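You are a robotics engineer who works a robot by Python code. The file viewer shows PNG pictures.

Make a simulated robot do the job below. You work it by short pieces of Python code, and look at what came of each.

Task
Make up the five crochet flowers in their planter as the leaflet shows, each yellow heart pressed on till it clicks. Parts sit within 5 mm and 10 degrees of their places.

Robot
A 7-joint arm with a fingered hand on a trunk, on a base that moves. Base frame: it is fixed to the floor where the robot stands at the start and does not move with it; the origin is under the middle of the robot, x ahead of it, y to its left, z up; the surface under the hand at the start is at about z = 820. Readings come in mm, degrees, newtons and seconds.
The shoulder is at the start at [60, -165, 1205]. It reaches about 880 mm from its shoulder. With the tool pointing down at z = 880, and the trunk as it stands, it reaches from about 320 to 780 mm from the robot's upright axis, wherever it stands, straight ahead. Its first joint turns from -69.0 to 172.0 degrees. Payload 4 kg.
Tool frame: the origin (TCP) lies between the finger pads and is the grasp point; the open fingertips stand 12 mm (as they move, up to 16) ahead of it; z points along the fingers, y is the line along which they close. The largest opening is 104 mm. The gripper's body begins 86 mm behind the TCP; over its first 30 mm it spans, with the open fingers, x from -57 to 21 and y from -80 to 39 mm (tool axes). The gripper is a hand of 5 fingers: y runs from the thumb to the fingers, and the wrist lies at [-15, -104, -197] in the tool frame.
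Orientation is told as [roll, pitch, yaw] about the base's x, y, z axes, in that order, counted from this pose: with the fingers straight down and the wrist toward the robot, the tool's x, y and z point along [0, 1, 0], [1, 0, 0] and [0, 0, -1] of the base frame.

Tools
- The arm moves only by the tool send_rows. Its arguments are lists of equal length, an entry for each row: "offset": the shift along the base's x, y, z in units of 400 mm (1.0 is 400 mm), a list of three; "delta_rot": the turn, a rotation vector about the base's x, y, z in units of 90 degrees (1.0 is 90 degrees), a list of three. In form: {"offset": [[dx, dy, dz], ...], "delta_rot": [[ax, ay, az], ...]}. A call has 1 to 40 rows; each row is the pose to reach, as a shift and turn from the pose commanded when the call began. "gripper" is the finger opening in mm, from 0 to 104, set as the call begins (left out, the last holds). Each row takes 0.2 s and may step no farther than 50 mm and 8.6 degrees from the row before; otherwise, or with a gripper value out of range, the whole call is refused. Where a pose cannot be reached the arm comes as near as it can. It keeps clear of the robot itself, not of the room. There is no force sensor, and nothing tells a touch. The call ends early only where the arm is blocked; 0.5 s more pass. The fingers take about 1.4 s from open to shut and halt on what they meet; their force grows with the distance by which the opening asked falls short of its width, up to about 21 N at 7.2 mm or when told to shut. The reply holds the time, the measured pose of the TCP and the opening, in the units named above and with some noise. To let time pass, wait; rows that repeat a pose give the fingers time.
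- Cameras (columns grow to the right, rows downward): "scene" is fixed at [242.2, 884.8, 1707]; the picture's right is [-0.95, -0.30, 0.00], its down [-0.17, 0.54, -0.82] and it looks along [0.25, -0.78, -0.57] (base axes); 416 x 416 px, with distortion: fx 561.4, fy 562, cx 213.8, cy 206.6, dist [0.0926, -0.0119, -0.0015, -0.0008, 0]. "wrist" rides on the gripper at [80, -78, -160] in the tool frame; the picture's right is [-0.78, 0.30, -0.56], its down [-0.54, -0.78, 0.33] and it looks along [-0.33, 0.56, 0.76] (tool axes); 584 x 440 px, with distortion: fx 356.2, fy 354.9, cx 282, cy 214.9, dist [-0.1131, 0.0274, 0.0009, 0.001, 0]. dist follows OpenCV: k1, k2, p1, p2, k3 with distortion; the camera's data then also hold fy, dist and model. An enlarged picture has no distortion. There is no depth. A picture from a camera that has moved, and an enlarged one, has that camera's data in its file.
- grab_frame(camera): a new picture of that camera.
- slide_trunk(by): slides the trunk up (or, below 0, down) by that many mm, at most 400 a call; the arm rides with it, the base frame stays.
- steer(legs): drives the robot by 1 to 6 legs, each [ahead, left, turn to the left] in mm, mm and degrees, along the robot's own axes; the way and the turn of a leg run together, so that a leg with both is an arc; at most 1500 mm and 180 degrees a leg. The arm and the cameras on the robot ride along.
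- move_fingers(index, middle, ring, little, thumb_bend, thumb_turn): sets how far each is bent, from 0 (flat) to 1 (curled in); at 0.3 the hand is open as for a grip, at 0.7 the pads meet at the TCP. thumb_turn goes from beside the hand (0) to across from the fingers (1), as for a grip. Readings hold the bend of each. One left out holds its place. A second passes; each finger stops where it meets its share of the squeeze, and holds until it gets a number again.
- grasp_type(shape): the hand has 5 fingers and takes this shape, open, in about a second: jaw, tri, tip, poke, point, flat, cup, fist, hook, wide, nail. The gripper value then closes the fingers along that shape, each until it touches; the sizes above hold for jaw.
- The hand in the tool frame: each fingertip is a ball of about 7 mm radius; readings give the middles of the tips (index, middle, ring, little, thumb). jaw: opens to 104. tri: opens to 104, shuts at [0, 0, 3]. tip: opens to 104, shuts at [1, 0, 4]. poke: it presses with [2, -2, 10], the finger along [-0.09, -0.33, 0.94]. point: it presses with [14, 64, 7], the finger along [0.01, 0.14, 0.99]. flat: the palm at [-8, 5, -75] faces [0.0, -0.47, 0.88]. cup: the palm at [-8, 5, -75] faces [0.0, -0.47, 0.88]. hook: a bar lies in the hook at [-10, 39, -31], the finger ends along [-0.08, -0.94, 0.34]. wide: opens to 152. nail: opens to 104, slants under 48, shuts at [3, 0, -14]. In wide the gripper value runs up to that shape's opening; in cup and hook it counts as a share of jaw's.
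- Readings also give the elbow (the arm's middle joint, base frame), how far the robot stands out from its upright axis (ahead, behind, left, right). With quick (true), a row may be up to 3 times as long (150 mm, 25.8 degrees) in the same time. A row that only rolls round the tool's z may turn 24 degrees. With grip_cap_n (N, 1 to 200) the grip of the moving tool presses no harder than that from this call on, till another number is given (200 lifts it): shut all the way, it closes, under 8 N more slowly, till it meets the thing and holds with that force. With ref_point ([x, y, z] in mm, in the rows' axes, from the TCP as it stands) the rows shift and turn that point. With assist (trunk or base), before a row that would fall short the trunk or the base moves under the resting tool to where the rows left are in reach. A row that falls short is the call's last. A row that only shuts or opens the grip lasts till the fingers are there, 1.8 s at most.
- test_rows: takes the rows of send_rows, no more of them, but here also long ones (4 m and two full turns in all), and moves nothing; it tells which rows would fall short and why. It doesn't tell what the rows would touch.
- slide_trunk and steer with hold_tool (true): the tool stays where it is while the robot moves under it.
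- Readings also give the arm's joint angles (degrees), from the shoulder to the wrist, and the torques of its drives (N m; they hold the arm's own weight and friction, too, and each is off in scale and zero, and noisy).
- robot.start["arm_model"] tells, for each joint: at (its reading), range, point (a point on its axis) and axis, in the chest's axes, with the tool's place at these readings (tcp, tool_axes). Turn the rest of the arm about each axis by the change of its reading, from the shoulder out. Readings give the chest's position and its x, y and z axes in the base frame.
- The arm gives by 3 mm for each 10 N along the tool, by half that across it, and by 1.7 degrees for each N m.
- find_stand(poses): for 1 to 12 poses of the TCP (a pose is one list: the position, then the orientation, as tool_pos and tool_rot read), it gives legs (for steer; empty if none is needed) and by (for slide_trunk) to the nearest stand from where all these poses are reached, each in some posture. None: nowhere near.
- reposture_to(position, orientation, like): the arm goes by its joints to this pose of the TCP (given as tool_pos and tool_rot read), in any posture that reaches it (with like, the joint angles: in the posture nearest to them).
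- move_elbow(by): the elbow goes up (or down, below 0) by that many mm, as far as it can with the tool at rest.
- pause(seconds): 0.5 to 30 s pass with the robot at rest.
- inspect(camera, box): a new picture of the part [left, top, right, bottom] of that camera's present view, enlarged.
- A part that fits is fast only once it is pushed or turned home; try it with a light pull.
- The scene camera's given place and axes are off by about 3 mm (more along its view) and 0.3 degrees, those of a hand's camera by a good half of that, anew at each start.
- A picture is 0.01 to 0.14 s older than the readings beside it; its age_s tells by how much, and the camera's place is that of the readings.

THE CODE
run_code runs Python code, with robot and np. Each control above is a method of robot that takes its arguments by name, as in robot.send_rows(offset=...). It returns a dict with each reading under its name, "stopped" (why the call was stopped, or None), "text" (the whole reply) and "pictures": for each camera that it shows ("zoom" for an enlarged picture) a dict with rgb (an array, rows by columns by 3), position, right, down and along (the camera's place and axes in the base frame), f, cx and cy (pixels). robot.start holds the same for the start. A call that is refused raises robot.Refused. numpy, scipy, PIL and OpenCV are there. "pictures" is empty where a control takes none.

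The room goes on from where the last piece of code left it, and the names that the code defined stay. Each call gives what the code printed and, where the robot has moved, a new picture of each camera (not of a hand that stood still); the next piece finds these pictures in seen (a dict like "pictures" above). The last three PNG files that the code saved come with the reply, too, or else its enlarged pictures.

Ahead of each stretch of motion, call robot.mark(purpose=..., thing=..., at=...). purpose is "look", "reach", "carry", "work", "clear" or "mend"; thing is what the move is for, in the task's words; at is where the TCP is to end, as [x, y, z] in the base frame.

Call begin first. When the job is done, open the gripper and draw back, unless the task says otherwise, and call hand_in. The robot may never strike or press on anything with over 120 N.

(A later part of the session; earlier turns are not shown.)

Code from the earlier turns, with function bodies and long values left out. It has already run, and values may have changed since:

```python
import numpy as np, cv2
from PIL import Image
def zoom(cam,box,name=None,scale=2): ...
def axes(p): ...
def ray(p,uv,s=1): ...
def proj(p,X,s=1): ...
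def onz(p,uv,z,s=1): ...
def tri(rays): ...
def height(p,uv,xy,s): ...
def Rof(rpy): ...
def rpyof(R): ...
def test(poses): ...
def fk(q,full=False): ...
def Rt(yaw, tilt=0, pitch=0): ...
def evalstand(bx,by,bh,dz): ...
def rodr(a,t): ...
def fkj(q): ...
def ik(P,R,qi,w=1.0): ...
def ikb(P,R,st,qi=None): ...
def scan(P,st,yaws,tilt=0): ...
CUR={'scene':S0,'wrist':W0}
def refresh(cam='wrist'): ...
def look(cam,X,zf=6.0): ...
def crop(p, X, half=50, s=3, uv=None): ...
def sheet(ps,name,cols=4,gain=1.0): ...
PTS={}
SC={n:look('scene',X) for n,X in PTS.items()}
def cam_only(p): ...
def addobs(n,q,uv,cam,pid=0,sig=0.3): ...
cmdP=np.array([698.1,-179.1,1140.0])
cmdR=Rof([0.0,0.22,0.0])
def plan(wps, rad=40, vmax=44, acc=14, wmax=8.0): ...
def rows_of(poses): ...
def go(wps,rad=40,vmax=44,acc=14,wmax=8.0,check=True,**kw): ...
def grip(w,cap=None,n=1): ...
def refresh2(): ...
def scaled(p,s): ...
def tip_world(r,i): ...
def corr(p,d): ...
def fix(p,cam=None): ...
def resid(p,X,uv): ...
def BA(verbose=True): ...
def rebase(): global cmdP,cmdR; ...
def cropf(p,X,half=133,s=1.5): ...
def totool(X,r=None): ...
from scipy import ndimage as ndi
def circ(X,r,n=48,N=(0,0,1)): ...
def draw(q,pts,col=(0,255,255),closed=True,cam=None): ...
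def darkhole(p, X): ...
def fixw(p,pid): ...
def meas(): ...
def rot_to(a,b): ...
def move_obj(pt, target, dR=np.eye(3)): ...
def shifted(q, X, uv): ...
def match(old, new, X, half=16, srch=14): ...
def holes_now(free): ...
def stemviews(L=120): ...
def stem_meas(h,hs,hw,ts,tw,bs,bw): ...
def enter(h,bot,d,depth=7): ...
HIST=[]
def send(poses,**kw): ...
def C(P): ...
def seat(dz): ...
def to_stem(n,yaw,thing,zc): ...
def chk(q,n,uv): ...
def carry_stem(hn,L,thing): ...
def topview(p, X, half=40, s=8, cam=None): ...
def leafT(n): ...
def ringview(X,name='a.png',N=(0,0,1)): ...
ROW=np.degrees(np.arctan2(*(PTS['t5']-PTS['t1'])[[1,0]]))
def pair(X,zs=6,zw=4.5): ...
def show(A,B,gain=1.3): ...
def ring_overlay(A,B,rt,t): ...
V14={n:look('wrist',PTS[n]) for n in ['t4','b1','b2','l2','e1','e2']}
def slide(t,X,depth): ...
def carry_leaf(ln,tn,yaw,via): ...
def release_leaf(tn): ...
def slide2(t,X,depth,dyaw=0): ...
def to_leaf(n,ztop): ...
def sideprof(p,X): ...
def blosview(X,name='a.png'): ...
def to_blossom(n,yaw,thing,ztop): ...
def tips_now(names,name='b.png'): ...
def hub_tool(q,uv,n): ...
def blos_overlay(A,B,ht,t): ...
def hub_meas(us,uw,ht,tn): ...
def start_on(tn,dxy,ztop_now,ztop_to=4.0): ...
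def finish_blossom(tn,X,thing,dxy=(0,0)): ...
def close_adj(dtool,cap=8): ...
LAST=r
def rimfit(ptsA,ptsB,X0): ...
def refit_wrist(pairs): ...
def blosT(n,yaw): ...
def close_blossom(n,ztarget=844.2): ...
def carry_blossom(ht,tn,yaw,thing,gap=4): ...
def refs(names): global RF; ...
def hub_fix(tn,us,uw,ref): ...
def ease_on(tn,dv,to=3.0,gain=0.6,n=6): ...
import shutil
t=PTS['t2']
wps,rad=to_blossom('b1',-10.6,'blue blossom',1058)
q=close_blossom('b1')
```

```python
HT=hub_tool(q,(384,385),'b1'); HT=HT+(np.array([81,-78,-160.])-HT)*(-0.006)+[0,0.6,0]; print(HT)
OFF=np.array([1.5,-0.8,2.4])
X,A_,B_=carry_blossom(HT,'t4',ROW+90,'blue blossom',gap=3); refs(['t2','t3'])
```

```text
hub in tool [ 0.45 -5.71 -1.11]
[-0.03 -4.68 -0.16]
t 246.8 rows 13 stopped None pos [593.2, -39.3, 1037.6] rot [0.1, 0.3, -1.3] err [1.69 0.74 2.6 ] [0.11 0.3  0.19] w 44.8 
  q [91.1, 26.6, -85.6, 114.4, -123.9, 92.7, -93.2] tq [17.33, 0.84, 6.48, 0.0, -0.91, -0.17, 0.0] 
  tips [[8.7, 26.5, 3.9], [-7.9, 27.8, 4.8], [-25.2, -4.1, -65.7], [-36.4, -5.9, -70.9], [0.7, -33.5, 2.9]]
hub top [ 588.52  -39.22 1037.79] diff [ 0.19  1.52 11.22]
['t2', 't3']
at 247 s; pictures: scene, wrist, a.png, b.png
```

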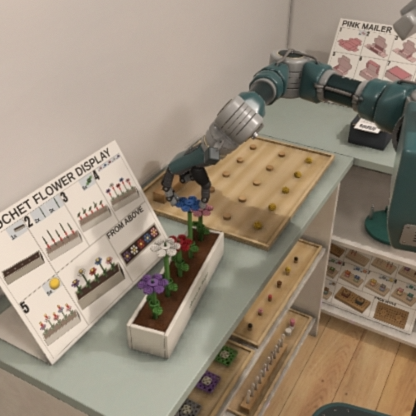

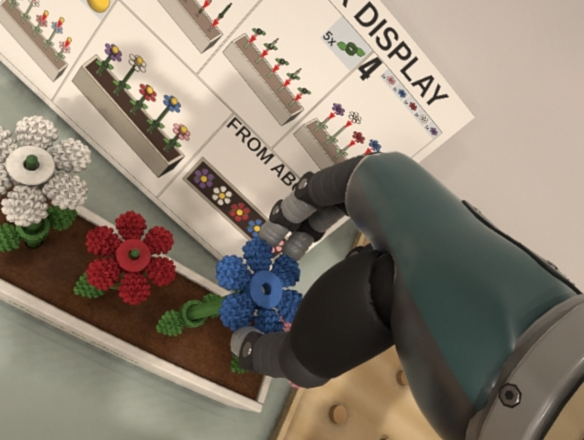

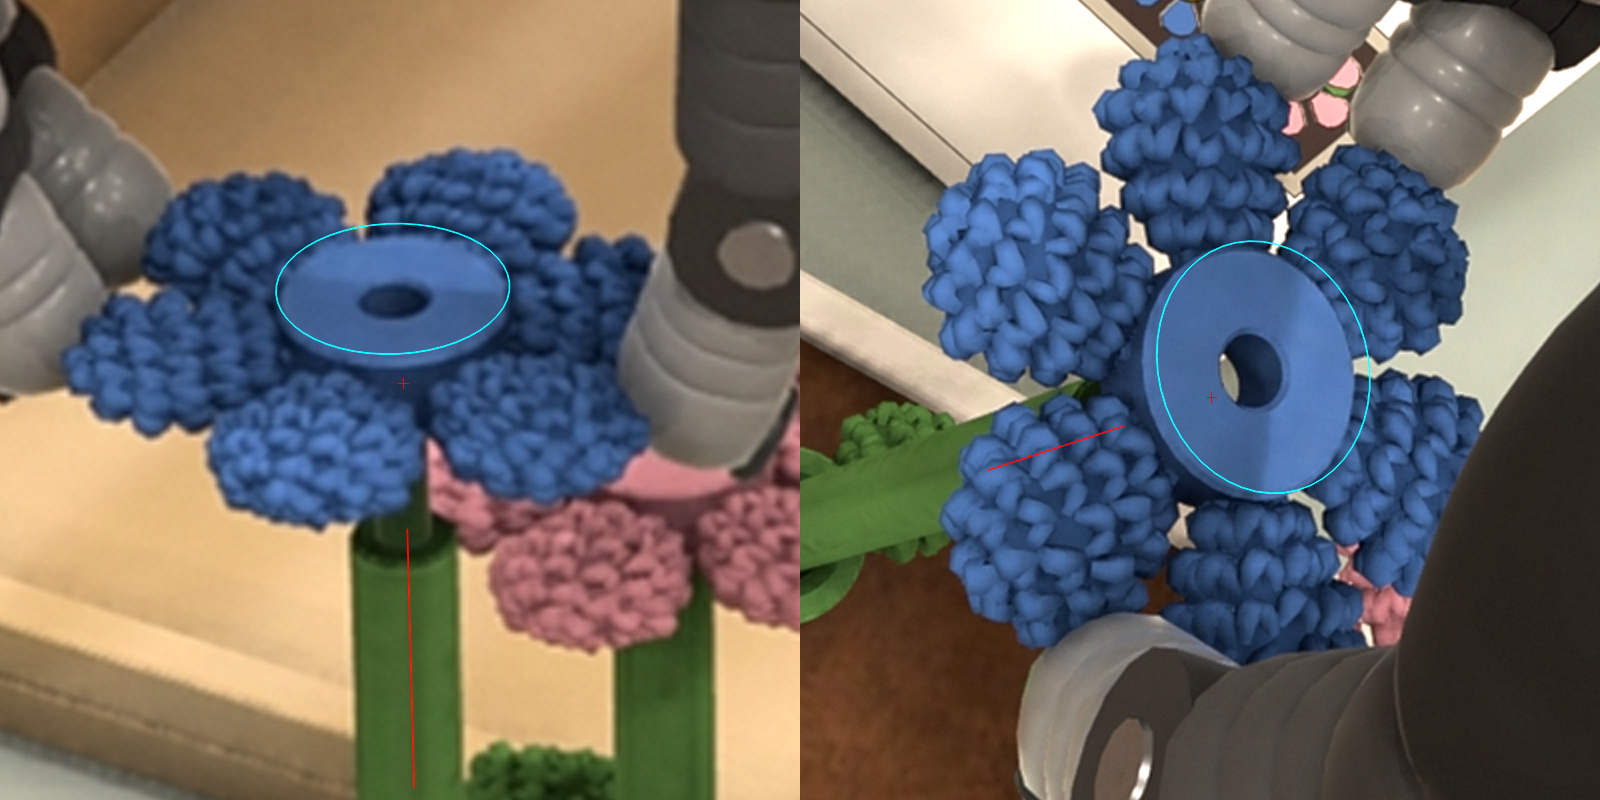

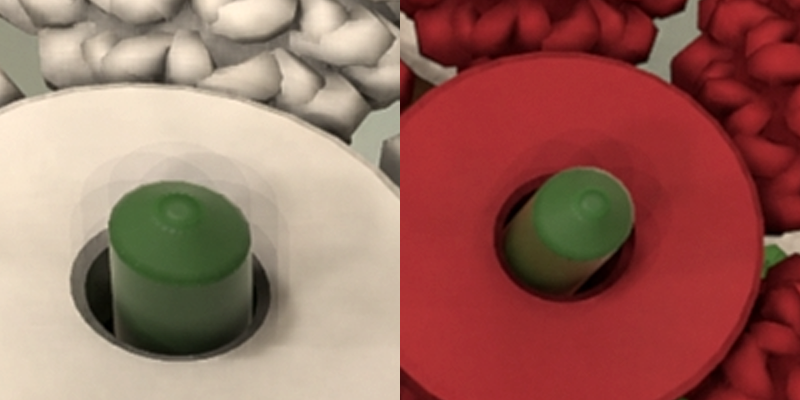

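```python
Xh,e=hub_fix('t4',(395,301),(453,370),{'t2':(178,208),'t3':(194,203)})
t=PTS['t4']; dv=Xh-t; HT=totool(Xh)
assert np.linalg.norm(dv[:2])<2 and max(e)<0.5
X,A_,B_=ease_on('t4',dv,2.8,0.85,5)
```

```text
refit [ 0.31 -0.34  0.59 -0.14 -0.02  0.21] [-0.1   0.07  0.09 -0.06]
hub-tip [-0.15  1.77 10.02] [0.03, 0.03] tool [ 0.2  -5.02  1.04]
t 248.1 rows 5 stopped None pos [593.3, -42.6, 1029.3] rot [0.1, 0.3, -1.2] err [ 1.66 -1.06  1.52] [0.11 0.3  0.29] w 44.2 
  q [90.5, 27.0, -86.1, 114.3, -124.7, 92.0, -93.3] tq [17.73, 1.03, 6.66, -0.25, -0.87, -0.06, -0.01] 
  tips [[8.7, 26.5, 3.9], [-7.9, 27.8, 4.8], [-25.2, -4.1, -65.7], [-36.4, -5.9, -70.9], [-0.3, -33.5, 3.3]]
hub top [ 588.28  -42.29 1028.29] diff [-0.06 -1.54  1.72]
at 248 s; pictures: scene, wrist, a.png
```

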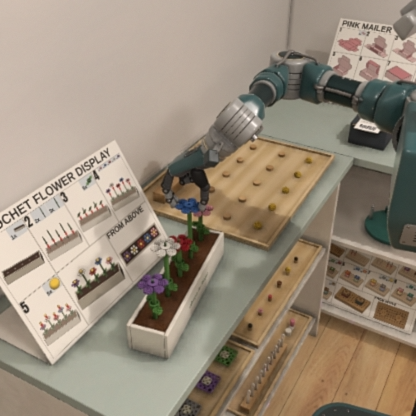

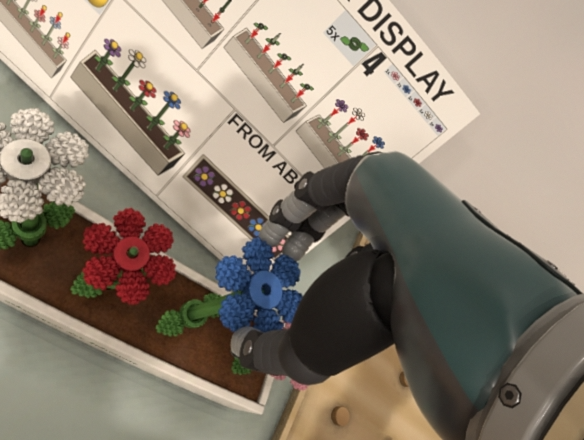

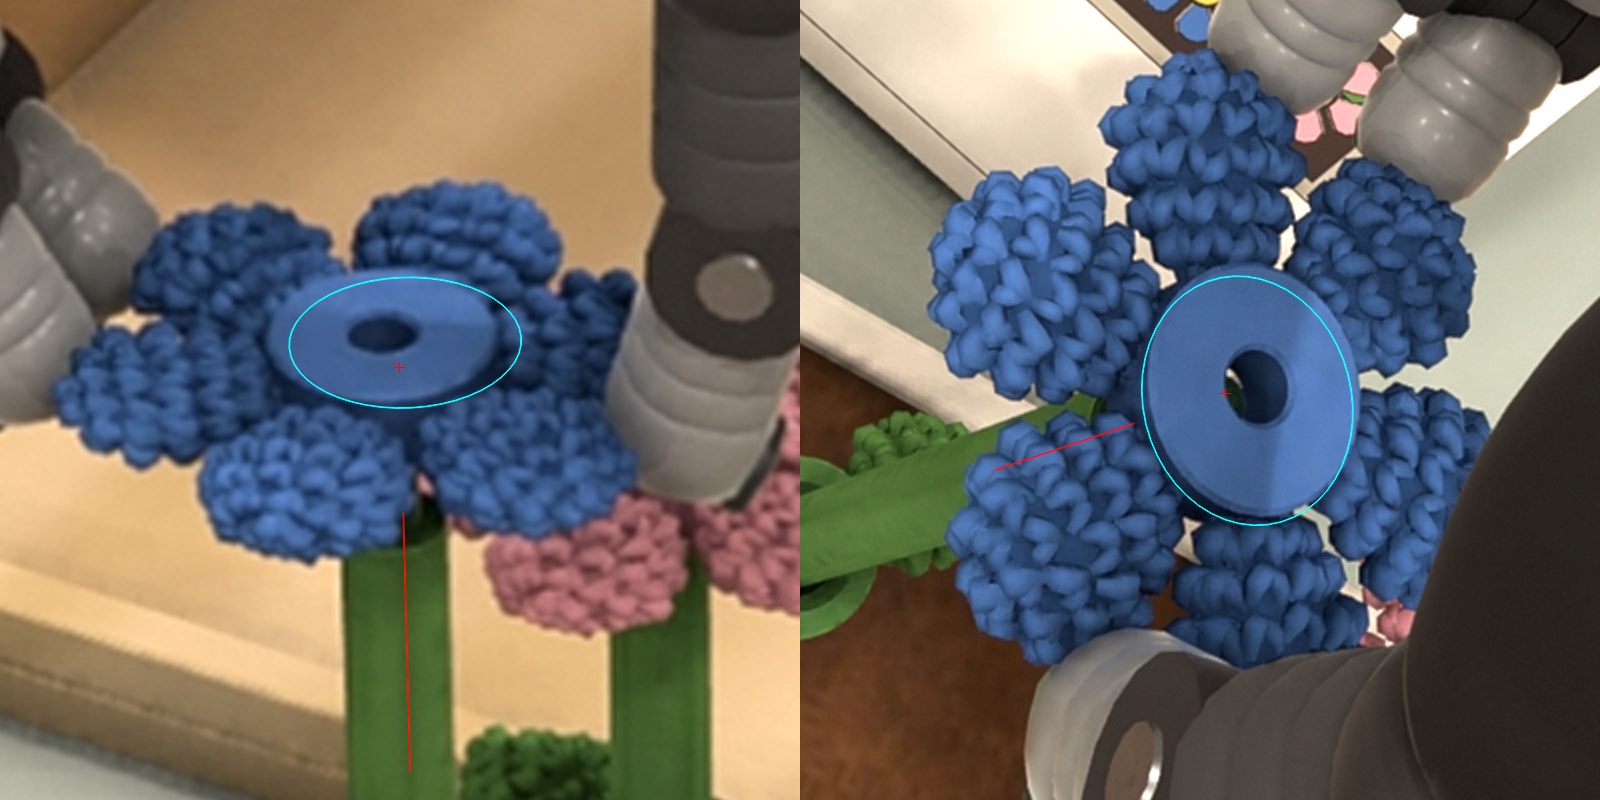

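```python
finish_blossom('t4',t+[0,0,2.6],'blue blossom',(-0.8,0.5))
def yellow(p,X,rmax=16):
    im=p['rgb'].astype(np.float32); hsv=cv2.cvtColor(p['rgb'],cv2.COLOR_RGB2HSV).astype(np.float32)
    pf=p if p.get('fixed') else fix(p); u,v=proj(pf,X); sc=p['f']/((np.array(X)-pf['position'])@axes(pf)[2])
    yy,xx=np.mgrid[:im.shape[0],:im.shape[1]]
    m=(hsv[...,1]>165)&(hsv[...,0]>15)&(hsv[...,0]<32)&(hsv[...,2]>25)&(np.hypot(xx-u,yy-v)<rmax*sc*1.3)
    m=ndi.binary_fill_holes(ndi.binary_closing(ndi.binary_opening(m,iterations=1),iterations=2))
    lab,n=ndi.label(m); k=np.argmax(np.bincount(lab.ravel())[1:])+1
    return lab==k
ts=[]
for n in ['e1','e2']:
    rs=[]
    for p in (fix(SC[n]),fixw(V14[n],14)):
        m=yellow(p,PTS[n]); cy,cx=ndi.center_of_mass(m); rs.append(ray(p,(cx,cy)))
        q=dict(p); q['rgb']=p['rgb'].copy(); cs=cv2.findContours(m.astype(np.uint8),cv2.RETR_EXTERNAL,cv2.CHAIN_APPROX_NONE)[0]; cv2.drawContours(q['rgb'],cs,-1,(255,0,0),1)
        el=cv2.fitEllipse(cs[0]); sc=p['f']/((PTS[n]-p['position'])@axes(p)[2]); print(np.array(el[1])/sc,el[2])
        ts.append(crop(q,None,35 if p['cam']=='scene' else 70,6 if p['cam']=='scene' else 3,uv=(cx,cy)))
    print(n,tri(rs))
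sheet(ts,'b.png',4)
```

```text
t 249.0 rows 3 stopped None pos [591.7, -43.2, 1019.7] rot [0.1, 0.3, -1.2] err [ 0.86 -2.16  2.82] [0.11 0.3  0.29] w 43.5 
  q [89.5, 27.1, -87.0, 114.8, -126.0, 91.5, -92.5] tq [17.61, 0.45, 6.44, 0.36, -0.92, -0.11, 0.01] 
  tips [[8.7, 26.5, 3.9], [-7.9, 27.8, 4.8], [-25.2, -4.1, -65.7], [-36.4, -5.9, -70.9], [-0.3, -33.5, 3.3]]
t 250.5 rows 1 stopped None pos [591.7, -43.1, 1020.1] rot [0.1, 0.2, -1.1] err [ 0.86 -2.06  3.22] [0.1  0.2  0.39] w 73.3 
  q [89.6, 27.1, -87.0, 114.8, -126.0, 91.5, -92.5] tq [17.4, 0.35, 6.71, 0.1, -0.82, -0.05, -0.05] 
  tips [[7.8, 41.9, 4.6], [-7.4, 40.8, 3.9], [-24.8, -7.2, -56.9], [-37.3, -7.8, -63.8], [-0.1, -43.1, 3.0]]
[19.61 21.63] 96.33888244628906
[21.04 22.8 ] 133.0882568359375
e1 (array([ 485.97, -269.7 ,  835.49]), [0.01, 0.01])
[19.37 21.38] 96.31468963623047
[20.88 23.33] 141.15847778320312
e2 (array([ 468.61, -362.87,  835.64]), [0.06, 0.06])
at 251 s; pictures: scene, wrist, a.png, b.png
```

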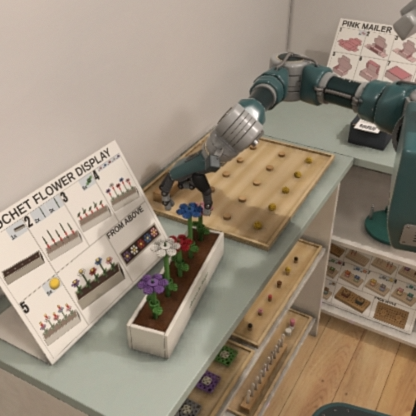

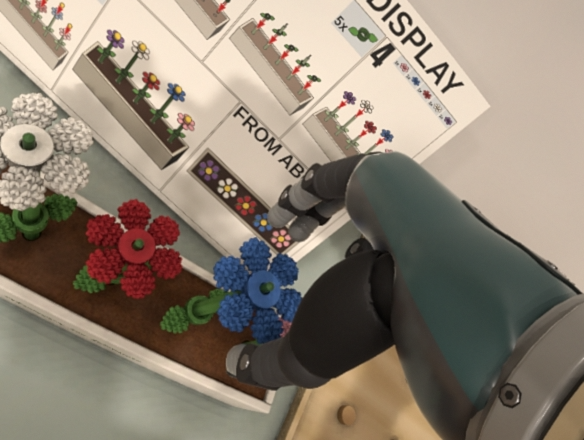

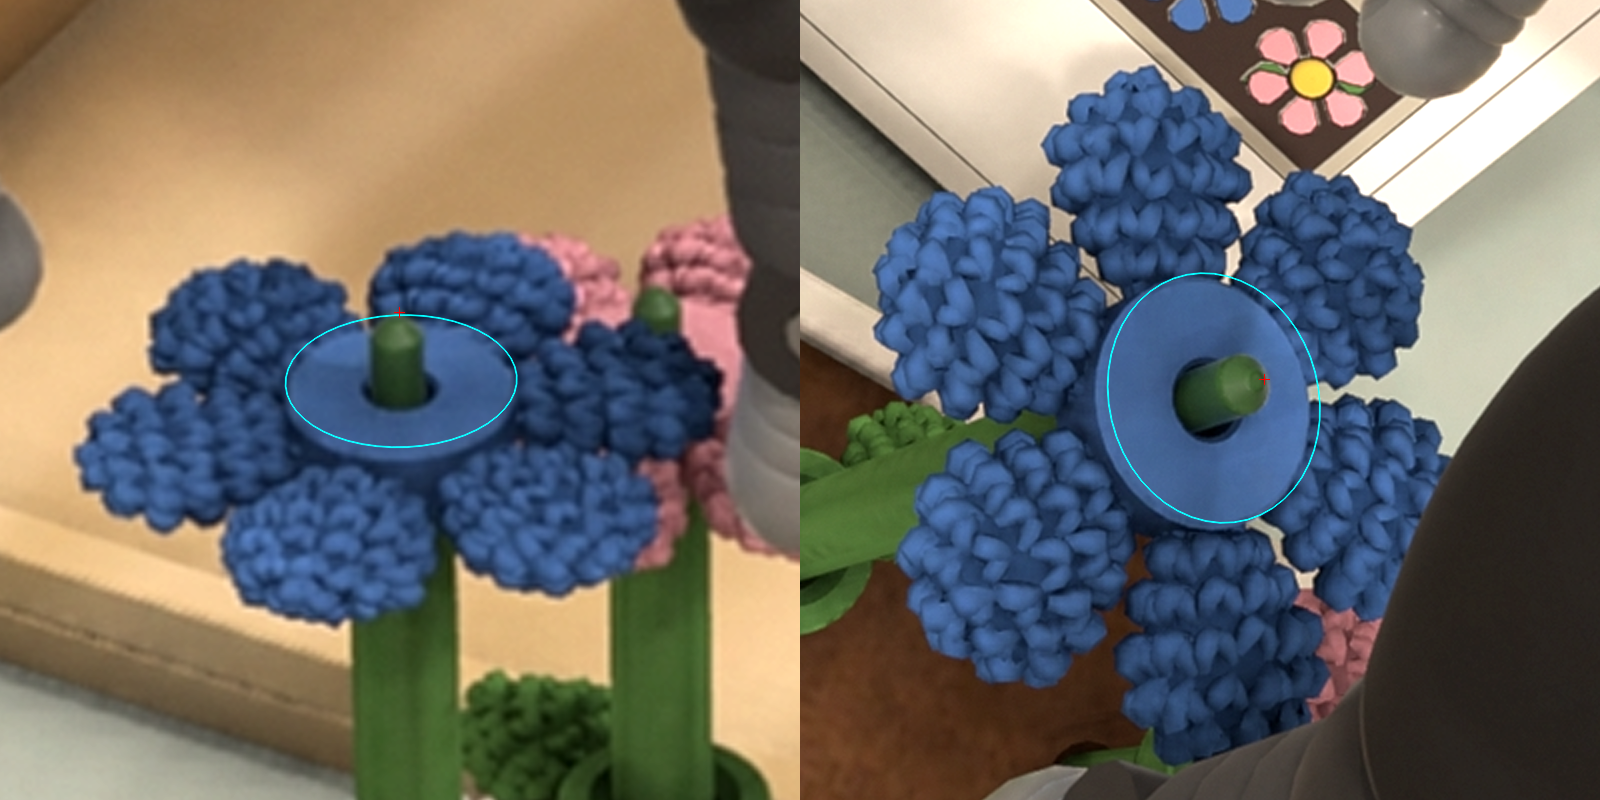

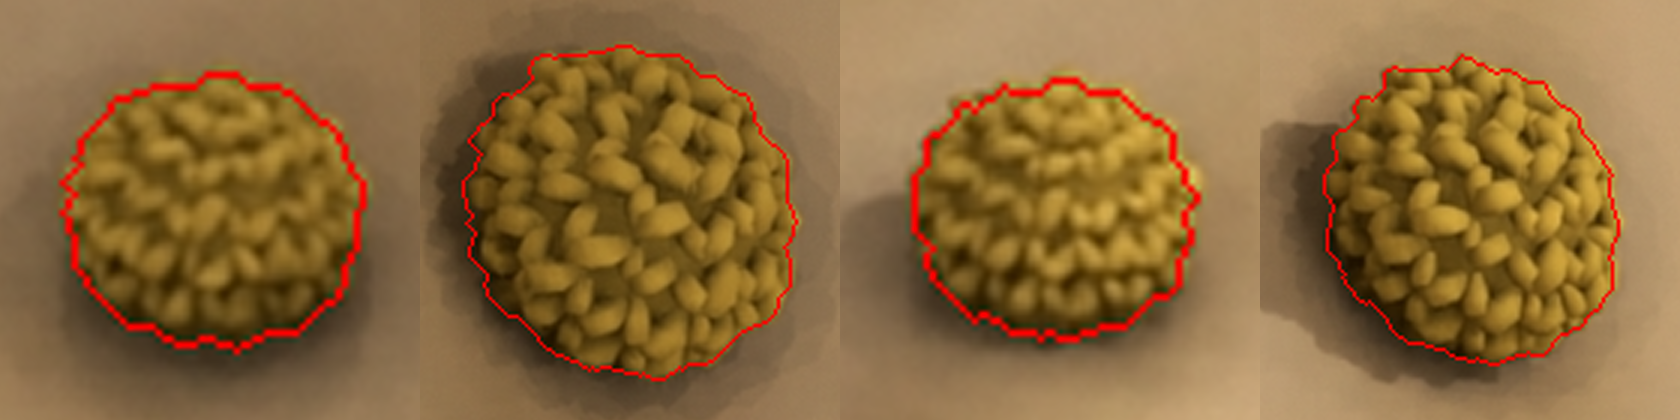

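```python
import inspect as _ins
print(cmdP, rpyof(cmdR) if callable(rpyof) else '')
print(PTS)
print(SC.keys())
```

```text
[ 590.84  -41.04 1016.88] [ 0.    0.   -1.49]
{'h1': array([591.99, 156.82, 885.64]), 'h2': array([590.59,  90.71, 885.63]), 'h3': array([589.08,  24.7 , 885.64]), 'h4': array([587.57, -41.13, 885.62]), 'h5': array([ 586.1 , -107.15,  885.62]), 'l1': array([ 672.15, -303.75,  846.83]), 'l2': array([ 654.95, -397.46,  846.82]), 'l3': array([ 637.44, -490.78,  846.84]), 'l4': array([ 620.44, -584.44,  846.81]), 'l5': array([ 602.7 , -677.11,  846.82]), 'b1': array([ 574.08, -285.84,  846.01]), 'b2': array([ 556.69, -379.32,  846.03]), 'b3': array([ 539.34, -472.54,  846.02]), 'b4': array([ 521.97, -565.94,  846.02]), 'b5': array([ 504.48, -659.2 ,  846.02]), 'e1': array([ 486.95, -269.21,  836.  ]), 'e2': array([ 469.46, -362.4 ,  836.  ]), 'e3': array([ 452.04, -455.5 ,  836.  ]), 'e4': array([ 434.64, -548.39,  836.  ]), 'e5': array([ 417.2 , -641.94,  836.  ]), 's1': array([ 770.44, -323.05, 1015.69]), 's2': array([ 753.09, -416.18, 1015.76]), 's3': array([ 735.67, -509.16,  976.41]), 's4': array([ 717.91, -601.85,  976.48]), 's5': array([ 700.83, -695.65,  976.46]), 't1': array([593.46, 156.97, 986.58]), 't2': array([ 591.95,   90.97, 1026.58]), 't3': array([589.82,  25.45, 986.56]), 't4': array([ 588.33,  -40.75, 1026.56]), 't5': array([ 586.55, -106.51,  986.61])}
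dict_keys(['h1', 'h2', 'h3', 'h4', 'h5', 'l1', 'l2', 'l3', 'l4', 'l5', 'b1', 'b2', 'b3', 'b4', 'b5', 'e1', 'e2', 'e3', 'e4', 'e5', 's1', 's2', 's3', 's4', 's5'])
at 251 s; pictures: none, as the robot has not moved
```

```python
r=robot.grab_frame(camera='scene'); CUR['scene']=r['pictures']['scene']
Image.fromarray(cv2.resize(CUR['scene']['rgb'],None,fx=2.5,fy=2.5,interpolation=cv2.INTER_CUBIC)).save('c.png')
zs=[look('scene',PTS[n],6) for n in ['e1','e2','e3','e4','e5']]
EZ=dict(zip(['e1','e2','e3','e4','e5'],zs))
sheet([cropf(z,PTS[n],100,2) for n,z in EZ.items()],'a.png',3,1.3)
z=look('scene',[740,-30,960],2.6); Image.fromarray(z['rgb']).save('b.png')
```

```text
at 251 s; pictures: c.png, a.png, b.png
```

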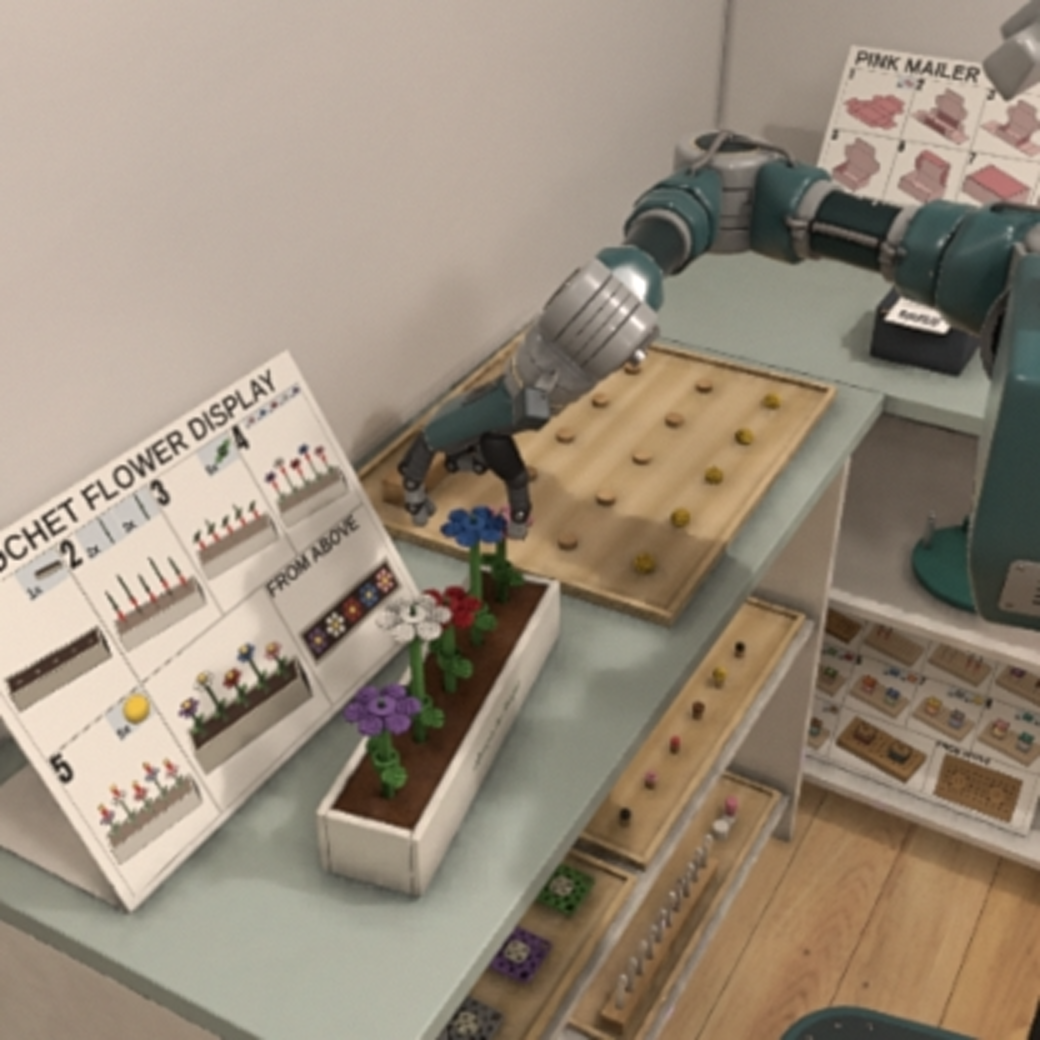

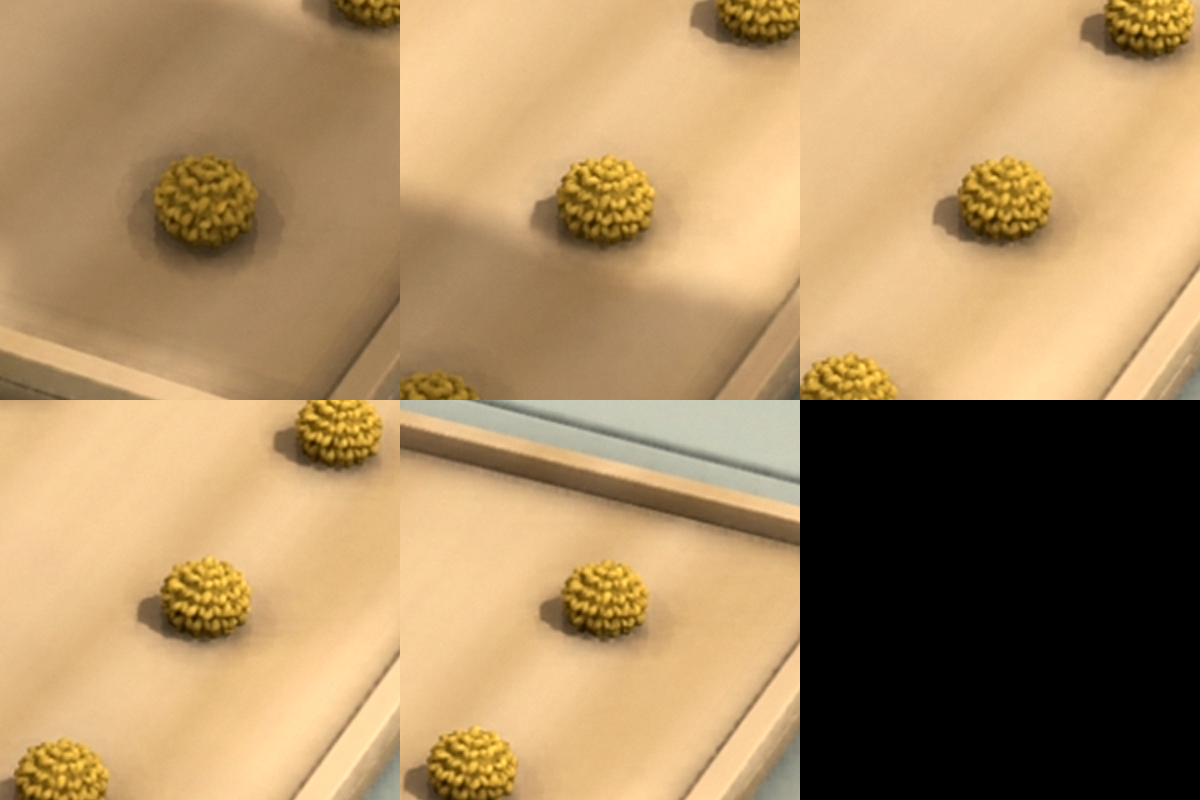

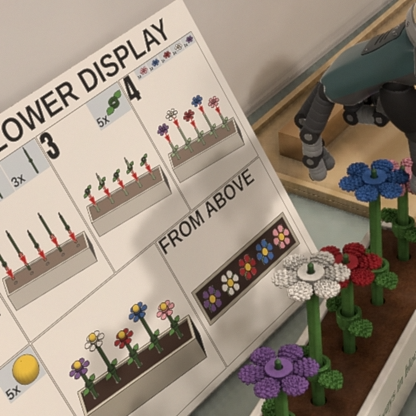

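```python
for n in ['e1','e2','e3','e4','e5']:
    out=[]
    for z in (SC[n],EZ[n]):
        try:
            z=dict(z); z['cam']='scene'
            m=yellow(z,PTS[n]); yy,xx=np.nonzero(m); pf=fix(z)
            uv=((xx.min()+xx.max())/2,(yy.min()+yy.max())/2)
            sc=z['f']/((PTS[n]-pf['position'])@axes(pf)[2])
            out.append((np.round(onz(pf,(xx.mean(),yy.mean()),835.55),2),round((xx.max()-xx.min()+1)/sc,1),round((yy.max()-yy.min()+1)/sc,1)))
        except Exception as e: out.append(str(e))
    print(n,out)
seen_=set()
for poses,r in HIST:
    k=(round(r['opening']/3) if 'opening' in r else None)
    if r is HIST[0][1]: print(r.keys())
    break
rows=[]
for poses,r in HIST:
    op=r.get('opening',r.get('gripper'))
    ft=np.array(r['fingertips'])
    rows.append((op,ft))
for op,ft in sorted(rows,key=lambda a:a[0]):
    if ft[2][2]<-20 and ft[1][2]>-10 and (op<45 or op>70):
        key=round(op/1.5)
        if key in seen_: continue
        seen_.add(key); print(round(op,1),ft.tolist())
print(LAST['text'])
```

```text
e1 [(array([ 485.96, -269.61,  835.55]), np.float64(22.3), np.float64(20.5)), (array([ 485.94, -269.62,  835.55]), np.float64(22.3), np.float64(21.0))]
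e2 [(array([ 468.64, -362.9 ,  835.55]), np.float64(22.0), np.float64(20.1)), (array([ 468.67, -362.85,  835.55]), np.float64(22.0), np.float64(20.1))]
e3 [(array([ 451.29, -456.23,  835.55]), np.float64(22.0), np.float64(20.1)), (array([ 451.27, -456.27,  835.55]), np.float64(22.0), np.float64(20.1))]
e4 [(array([ 433.84, -549.55,  835.55]), np.float64(21.9), np.float64(19.4)), (array([ 433.86, -549.64,  835.55]), np.float64(21.9), np.float64(19.4))]
e5 [(array([ 416.36, -643.13,  835.55]), np.float64(22.3), np.float64(19.7)), (array([ 416.48, -643.25,  835.55]), np.float64(21.8), np.float64(19.7))]
dict_keys(['stopped', 'text', 't', 'tool_pos', 'tool_rot', 'width', 'shape', 'bend', 'fingertips', 'joint angles', 'joint torques', 'elbow', "joints allow a turn about the tool's z of", 'trunk travel left (down, up)', 'robot x, y, heading', 'stands out', 'chest position', 'chest axes', 'pictures'])
Traceback (most recent call last):
  File "code116", line 22, in <module>
    for op,ft in sorted(rows,key=lambda a:a[0]):
                 ~~~~~~^^^^^^^^^^^^^^^^^^^^^^^^
TypeError: '<' not supported between instances of 'NoneType' and 'NoneType'
at 251 s; pictures: none, as the robot has not moved
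```

```python
for n,xy in zip(['e1','e2','e3','e4','e5'],[(485.95,-269.65),(468.65,-362.9),(451.28,-456.25),(433.85,-549.6),(416.45,-643.1)]): PTS[n]=np.array([*xy,835.55])
seen_=set()
for poses,r in sorted(HIST,key=lambda a:a[1]['width']):
    if r['shape']!='tri': continue
    key=round(r['width']/1.5)
    if key in seen_: continue
    seen_.add(key); print(round(r['width'],1),np.array(r['fingertips']).tolist(),r['bend'])
print(LAST['text'])
```

```text
11.5 [[9.3, 14.7, 4.9], [-8.0, 14.6, 4.1], [-24.9, -5.9, -57.5], [-35.9, -8.2, -62.8], [-0.5, -14.2, 3.0]] [0.63, 0.64, 0.96, 0.97, 0.66, 1.0]
12.8 [[9.2, 12.3, 5.5], [-8.4, 13.3, 3.4], [-25.4, -5.1, -65.2], [-36.8, -6.0, -69.1], [0.1, -16.7, 3.6]] [0.65, 0.65, 1.0, 1.0, 0.64, 1.0]
15.2 [[9.4, 13.2, 4.3], [-8.7, 13.8, 3.5], [-24.2, -6.5, -60.0], [-36.0, -8.6, -65.9], [0.1, -16.7, 3.6]] [0.65, 0.65, 0.98, 0.99, 0.63, 1.0]
31.2 [[9.8, 23.6, 4.6], [-8.9, 24.1, 4.0], [-25.0, -6.2, -58.0], [-36.8, -7.1, -64.0], [-1.5, -25.1, 2.8]] [0.56, 0.57, 0.97, 0.97, 0.58, 1.0]
33.1 [[8.4, 24.3, 4.4], [-8.3, 22.7, 3.5], [-24.7, -7.2, -55.9], [-36.5, -8.2, -62.3], [-1.0, -25.3, 3.4]] [0.57, 0.57, 0.95, 0.97, 0.58, 1.0]
34.6 [[8.8, 24.1, 3.8], [-7.7, 24.3, 4.1], [-25.0, -5.5, -57.2], [-36.7, -7.1, -63.1], [0.3, -25.7, 3.2]] [0.57, 0.57, 0.96, 0.97, 0.57, 1.0]
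35.9 [[9.2, 25.1, 4.3], [-9.7, 25.3, 3.9], [-25.2, -6.8, -55.1], [-35.4, -7.3, -61.6], [-0.5, -25.0, 3.1]] [0.56, 0.57, 0.95, 0.96, 0.56, 1.0]
38.8 [[8.3, 24.4, 4.4], [-8.5, 26.4, 3.2], [-24.9, -3.8, -66.0], [-36.9, -5.9, -69.9], [0.8, -28.2, 3.1]] [0.56, 0.56, 1.0, 1.0, 0.55, 1.0]
43.5 [[8.7, 26.5, 3.9], [-7.9, 27.8, 4.8], [-25.2, -4.1, -65.7], [-36.4, -5.9, -70.9], [-0.3, -33.5, 3.3]] [0.55, 0.54, 1.0, 1.0, 0.51, 1.0]
44.4 [[8.0, 24.6, 3.7], [-8.2, 24.7, 3.7], [-25.5, -6.3, -62.4], [-35.9, -6.1, -68.9], [-0.3, -35.1, 2.2]] [0.56, 0.57, 1.0, 1.0, 0.52, 1.0]
46.3 [[9.2, 28.8, 4.3], [-8.9, 29.4, 4.3], [-25.2, -4.8, -64.9], [-36.9, -5.6, -70.1], [0.1, -31.9, 2.6]] [0.53, 0.53, 1.0, 1.0, 0.51, 1.0]
47.4 [[8.7, 29.7, 4.6], [-8.6, 30.8, 3.5], [-24.7, -6.8, -57.7], [-36.0, -7.5, -64.4], [0.1, -31.9, 2.6]] [0.52, 0.53, 0.96, 0.97, 0.51, 1.0]
53.4 [[7.3, 33.2, 4.7], [-9.1, 27.0, 3.4], [-24.7, -7.4, -54.9], [-36.2, -8.0, -61.6], [0.0, -37.9, 3.3]] [0.5, 0.55, 0.95, 0.96, 0.47, 0.99]
69.0 [[9.4, 42.1, 4.3], [-8.8, 42.5, 3.9], [-25.3, -7.0, -54.7], [-35.4, -8.5, -62.4], [0.5, -42.7, 3.1]] [0.43, 0.43, 0.95, 0.97, 0.44, 0.99]
71.1 [[8.9, 42.5, 4.0], [-9.0, 42.1, 4.8], [-24.8, -6.4, -55.5], [-37.4, -7.3, -63.0], [-0.1, -42.9, 2.8]] [0.43, 0.43, 0.96, 0.97, 0.43, 0.99]
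72.3 [[9.3, 43.9, 4.5], [-9.6, 43.9, 4.1], [-25.3, -7.0, -54.7], [-35.4, -8.5, -62.4], [0.1, -45.1, 3.1]] [0.42, 0.42, 0.95, 0.96, 0.42, 0.99]
73.3 [[7.8, 41.9, 4.6], [-7.4, 40.8, 3.9], [-24.8, -7.2, -56.9], [-37.3, -7.8, -63.8], [-0.1, -43.1, 3.0]] [0.43, 0.43, 0.96, 0.98, 0.41, 0.99]
74.8 [[8.5, 43.1, 4.1], [-9.3, 44.4, 3.6], [-24.5, -6.9, -54.7], [-35.4, -7.4, -62.0], [-0.1, -44.9, 2.7]] [0.42, 0.42, 0.95, 0.96, 0.41, 0.99]
77.1 [[9.0, 43.3, 5.0], [-7.4, 44.4, 3.9], [-24.7, -7.4, -54.9], [-36.2, -8.0, -61.6], [0.3, -44.5, 3.2]] [0.42, 0.42, 0.95, 0.96, 0.4, 0.99]
t: 250.5
tool_pos: [591.7, -43.1, 1020.1]
tool_rot: [0.1, 0.2, -1.1]
width: 73.3
shape: tri
bend: [0.43, 0.43, 0.96, 0.98, 0.41, 0.99]
fingertips: [[7.8, 41.9, 4.6], [-7.4, 40.8, 3.9], [-24.8, -7.2, -56.9], [-37.3, -7.8, -63.8], [-0.1, -43.1, 3.0]]
joint angles: [89.6, 27.1, -87.0, 114.8, -126.0, 91.5, -92.5]
joint torques: [17.4, 0.35, 6.71, 0.1, -0.82, -0.05, -0.05]
elbow: [454.6, -372.8, 1203.5]
joints allow a turn about the tool's z of: [300.0, -60.0]
trunk travel left (down, up): [-701.0, 209.0]
robot x, y, heading: [84.4, -69.7, -0.0]
stands out: [582.0, 240.0, 240.0, 365.0]
chest position: [85.7, -71.9, 1204.1]
chest axes: [[1.0, 0.0001, -0.0028], [-0.0001, 1.0, 0.0017], [0.0028, -0.0017, 1.0]]
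at 251 s; pictures: none, as the robot has not moved
```

```python
HZ=839.6
def heartT(n,yaw):
    b=PTS[n]; return np.array([b[0],b[1],HZ])-Rt(yaw)@np.array([0,0.8,0])
yaw=20
T=heartT('e1',yaw); R=Rt(yaw)
wps=[([cmdP[0],cmdP[1],1062],cmdR),([560,-175,1050],Rt(8)),(C(T+[6,14,85]),R),(C(T+[0,0,30]),R,25)]
ps=plan(wps,[15,70,30])
print(len(ps),test(ps+[(C(T),R)])['text'])
for P,_ in ps: print(np.round(P),end=' ')
```

```text
12 every row is in reach
fingertips at the last pose, as now bent (base frame): [[522.0, -248.0, 836.0], [528.0, -263.0, 836.0], [489.0, -295.0, 897.0], [491.0, -307.0, 904.0], [445.0, -285.0, 837.0]]
[ 591.  -41. 1028.] [ 591.  -42. 1052.] [ 583.  -74. 1059.] [ 574. -116. 1055.] [ 561. -155. 1044.] [ 545. -188. 1022.] [ 528. -212.  991.] [ 510. -232.  958.] [ 494. -251.  926.] [ 487. -261.  898.] [ 485. -267.  877.] [ 484. -269.  867.]
at 251 s; pictures: scene, wrist
```

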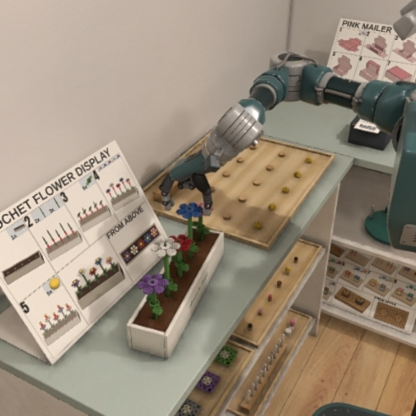

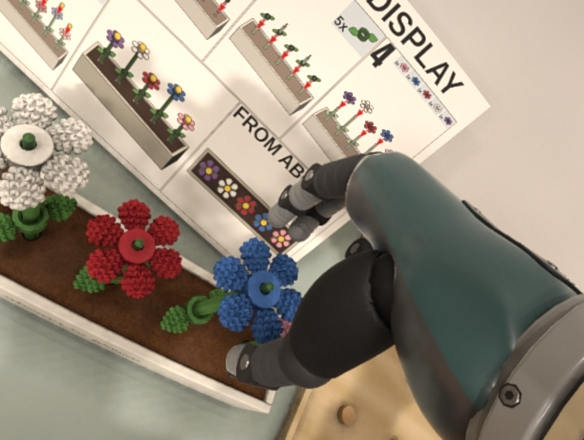

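```python
robot.mark(purpose='clear',thing='blue blossom',at=[591,-42,1060])
robot.mark(purpose='reach',thing='first yellow heart',at=T.tolist())
send(ps); refresh2()
def heart_fit(p,X):
    m=yellow(p,X); cs,_=cv2.findContours(m.astype(np.uint8),cv2.RETR_EXTERNAL,cv2.CHAIN_APPROX_NONE); c=max(cs,key=len)
    (u,v),(a,b),ang=cv2.fitEllipse(c); pf=p if p.get('fixed') else fix(p); sc=p['f']/((np.array(X)-pf['position'])@axes(pf)[2])
    return (u,v),(a/sc,b/sc,ang),c
A_,B_=pair(PTS['e1'],6,4.5)
ua,ea,ca=heart_fit(A_,PTS['e1']); ub,eb,cb=heart_fit(B_,PTS['e1'])
X,e=tri([ray(A_,ua),ray(B_,ub)]); print(ea,eb,X,e,X-PTS['e1'],'tool',totool(X),onz(B_,ub,835.55))
show(A_,B_)
```

```text
t 253.4 rows 12 stopped None pos [485.1, -270.1, 869.1] rot [0.1, 0.1, 20.0] err [ 1.4  -0.98  1.9 ] [ 0.06  0.13 -0.  ] w 73.3 
  q [65.0, 79.4, -93.7, 133.9, -144.1, 47.0, -126.2] tq [9.09, 4.63, 5.39, 2.67, -0.48, -0.39, -0.04] 
  tips [[7.8, 41.9, 4.6], [-7.4, 40.8, 3.9], [-25.1, -6.9, -55.2], [-36.6, -7.1, -62.1], [-0.1, -43.1, 3.0]]
Traceback (most recent call last):
  File "code119", line 9, in <module>
    ua,ea,ca=heart_fit(A_,PTS['e1']); ub,eb,cb=heart_fit(B_,PTS['e1'])
             ~~~~~~~~~^^^^^^^^^^^^^^
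  File "code119", line 5, in heart_fit
    m=yellow(p,X); cs,_=cv2.findContours(m.astype(np.uint8),cv2.RETR_EXTERNAL,cv2.CHAIN_APPROX_NONE); c=max(cs,key=len)
  File "code113", line 9, in yellow
    lab,n=ndi.label(m); k=np.argmax(np.bincount(lab.ravel())[1:])+1
                          ~~~~~~~~~^^^^^^^^^^^^^^^^^^^^^^^^^^^^^^
ValueError: attempt to get argmax of an empty sequence
at 254 s; pictures: scene, wrist, 619_zoom.png, 620_zoom.png
```

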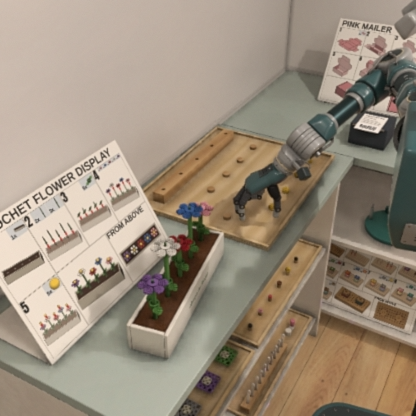

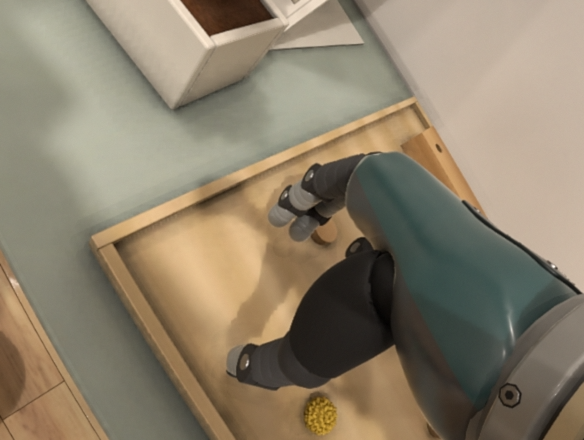

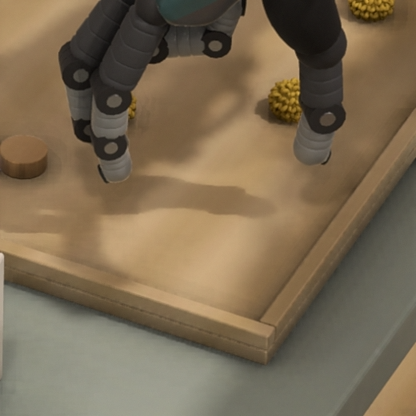

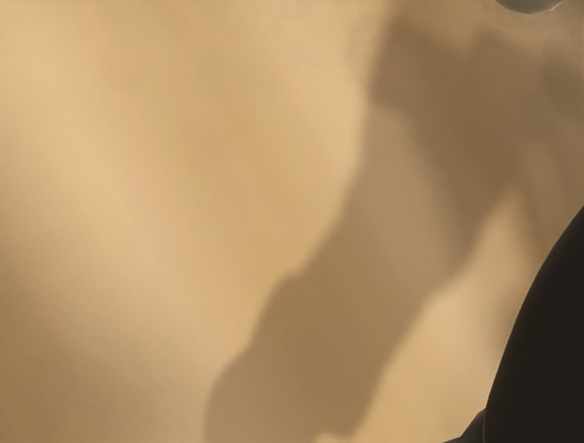

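```python
r=robot.grab_frame(camera='scene'); CUR['scene']=r['pictures']['scene']; refresh2()
print(LAST['text'])
z1=look('scene',[510,-380,836],3.2)
z2=look('scene',[540,-340,836],6)
q=scaled(z1,2.4); q['cam']='scene'
for n in ['e1','e2','e3','e4','e5']: draw(q,circ(PTS[n],11))
Image.fromarray(q['rgb']).save('a.png')
Image.fromarray(scaled(z2,2)['rgb']).save('b.png')
w=scaled(CUR['wrist'],2); w['cam']='wrist'
for n in ['e1','e2']: draw(w,circ(PTS[n],11))
Image.fromarray(w['rgb']).save('c.png')
```

```text
t: 253.4
tool_pos: [485.1, -270.1, 869.1]
tool_rot: [0.1, 0.1, 20.0]
width: 73.3
shape: tri
bend: [0.43, 0.43, 0.95, 0.96, 0.41, 0.99]
fingertips: [[7.8, 41.9, 4.6], [-7.4, 40.8, 3.9], [-25.1, -6.9, -55.2], [-36.6, -7.1, -62.1], [-0.1, -43.1, 3.0]]
joint angles: [65.0, 79.4, -93.7, 133.9, -144.1, 47.0, -126.2]
joint torques: [9.09, 4.63, 5.39, 2.67, -0.48, -0.39, -0.04]
elbow: [214.3, -566.5, 1163.5]
joints allow a turn about the tool's z of: [330.0, -20.0]
trunk travel left (down, up): [-701.0, 209.0]
robot x, y, heading: [84.4, -69.7, -0.0]
stands out: [476.0, 240.0, 240.0, 567.0]
chest position: [83.7, -74.3, 1204.5]
chest axes: [[1.0, 0.0001, -0.0014], [-0.0001, 1.0, 0.0034], [0.0014, -0.0034, 1.0]]
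at 254 s; pictures: a.png, b.png, c.png
```

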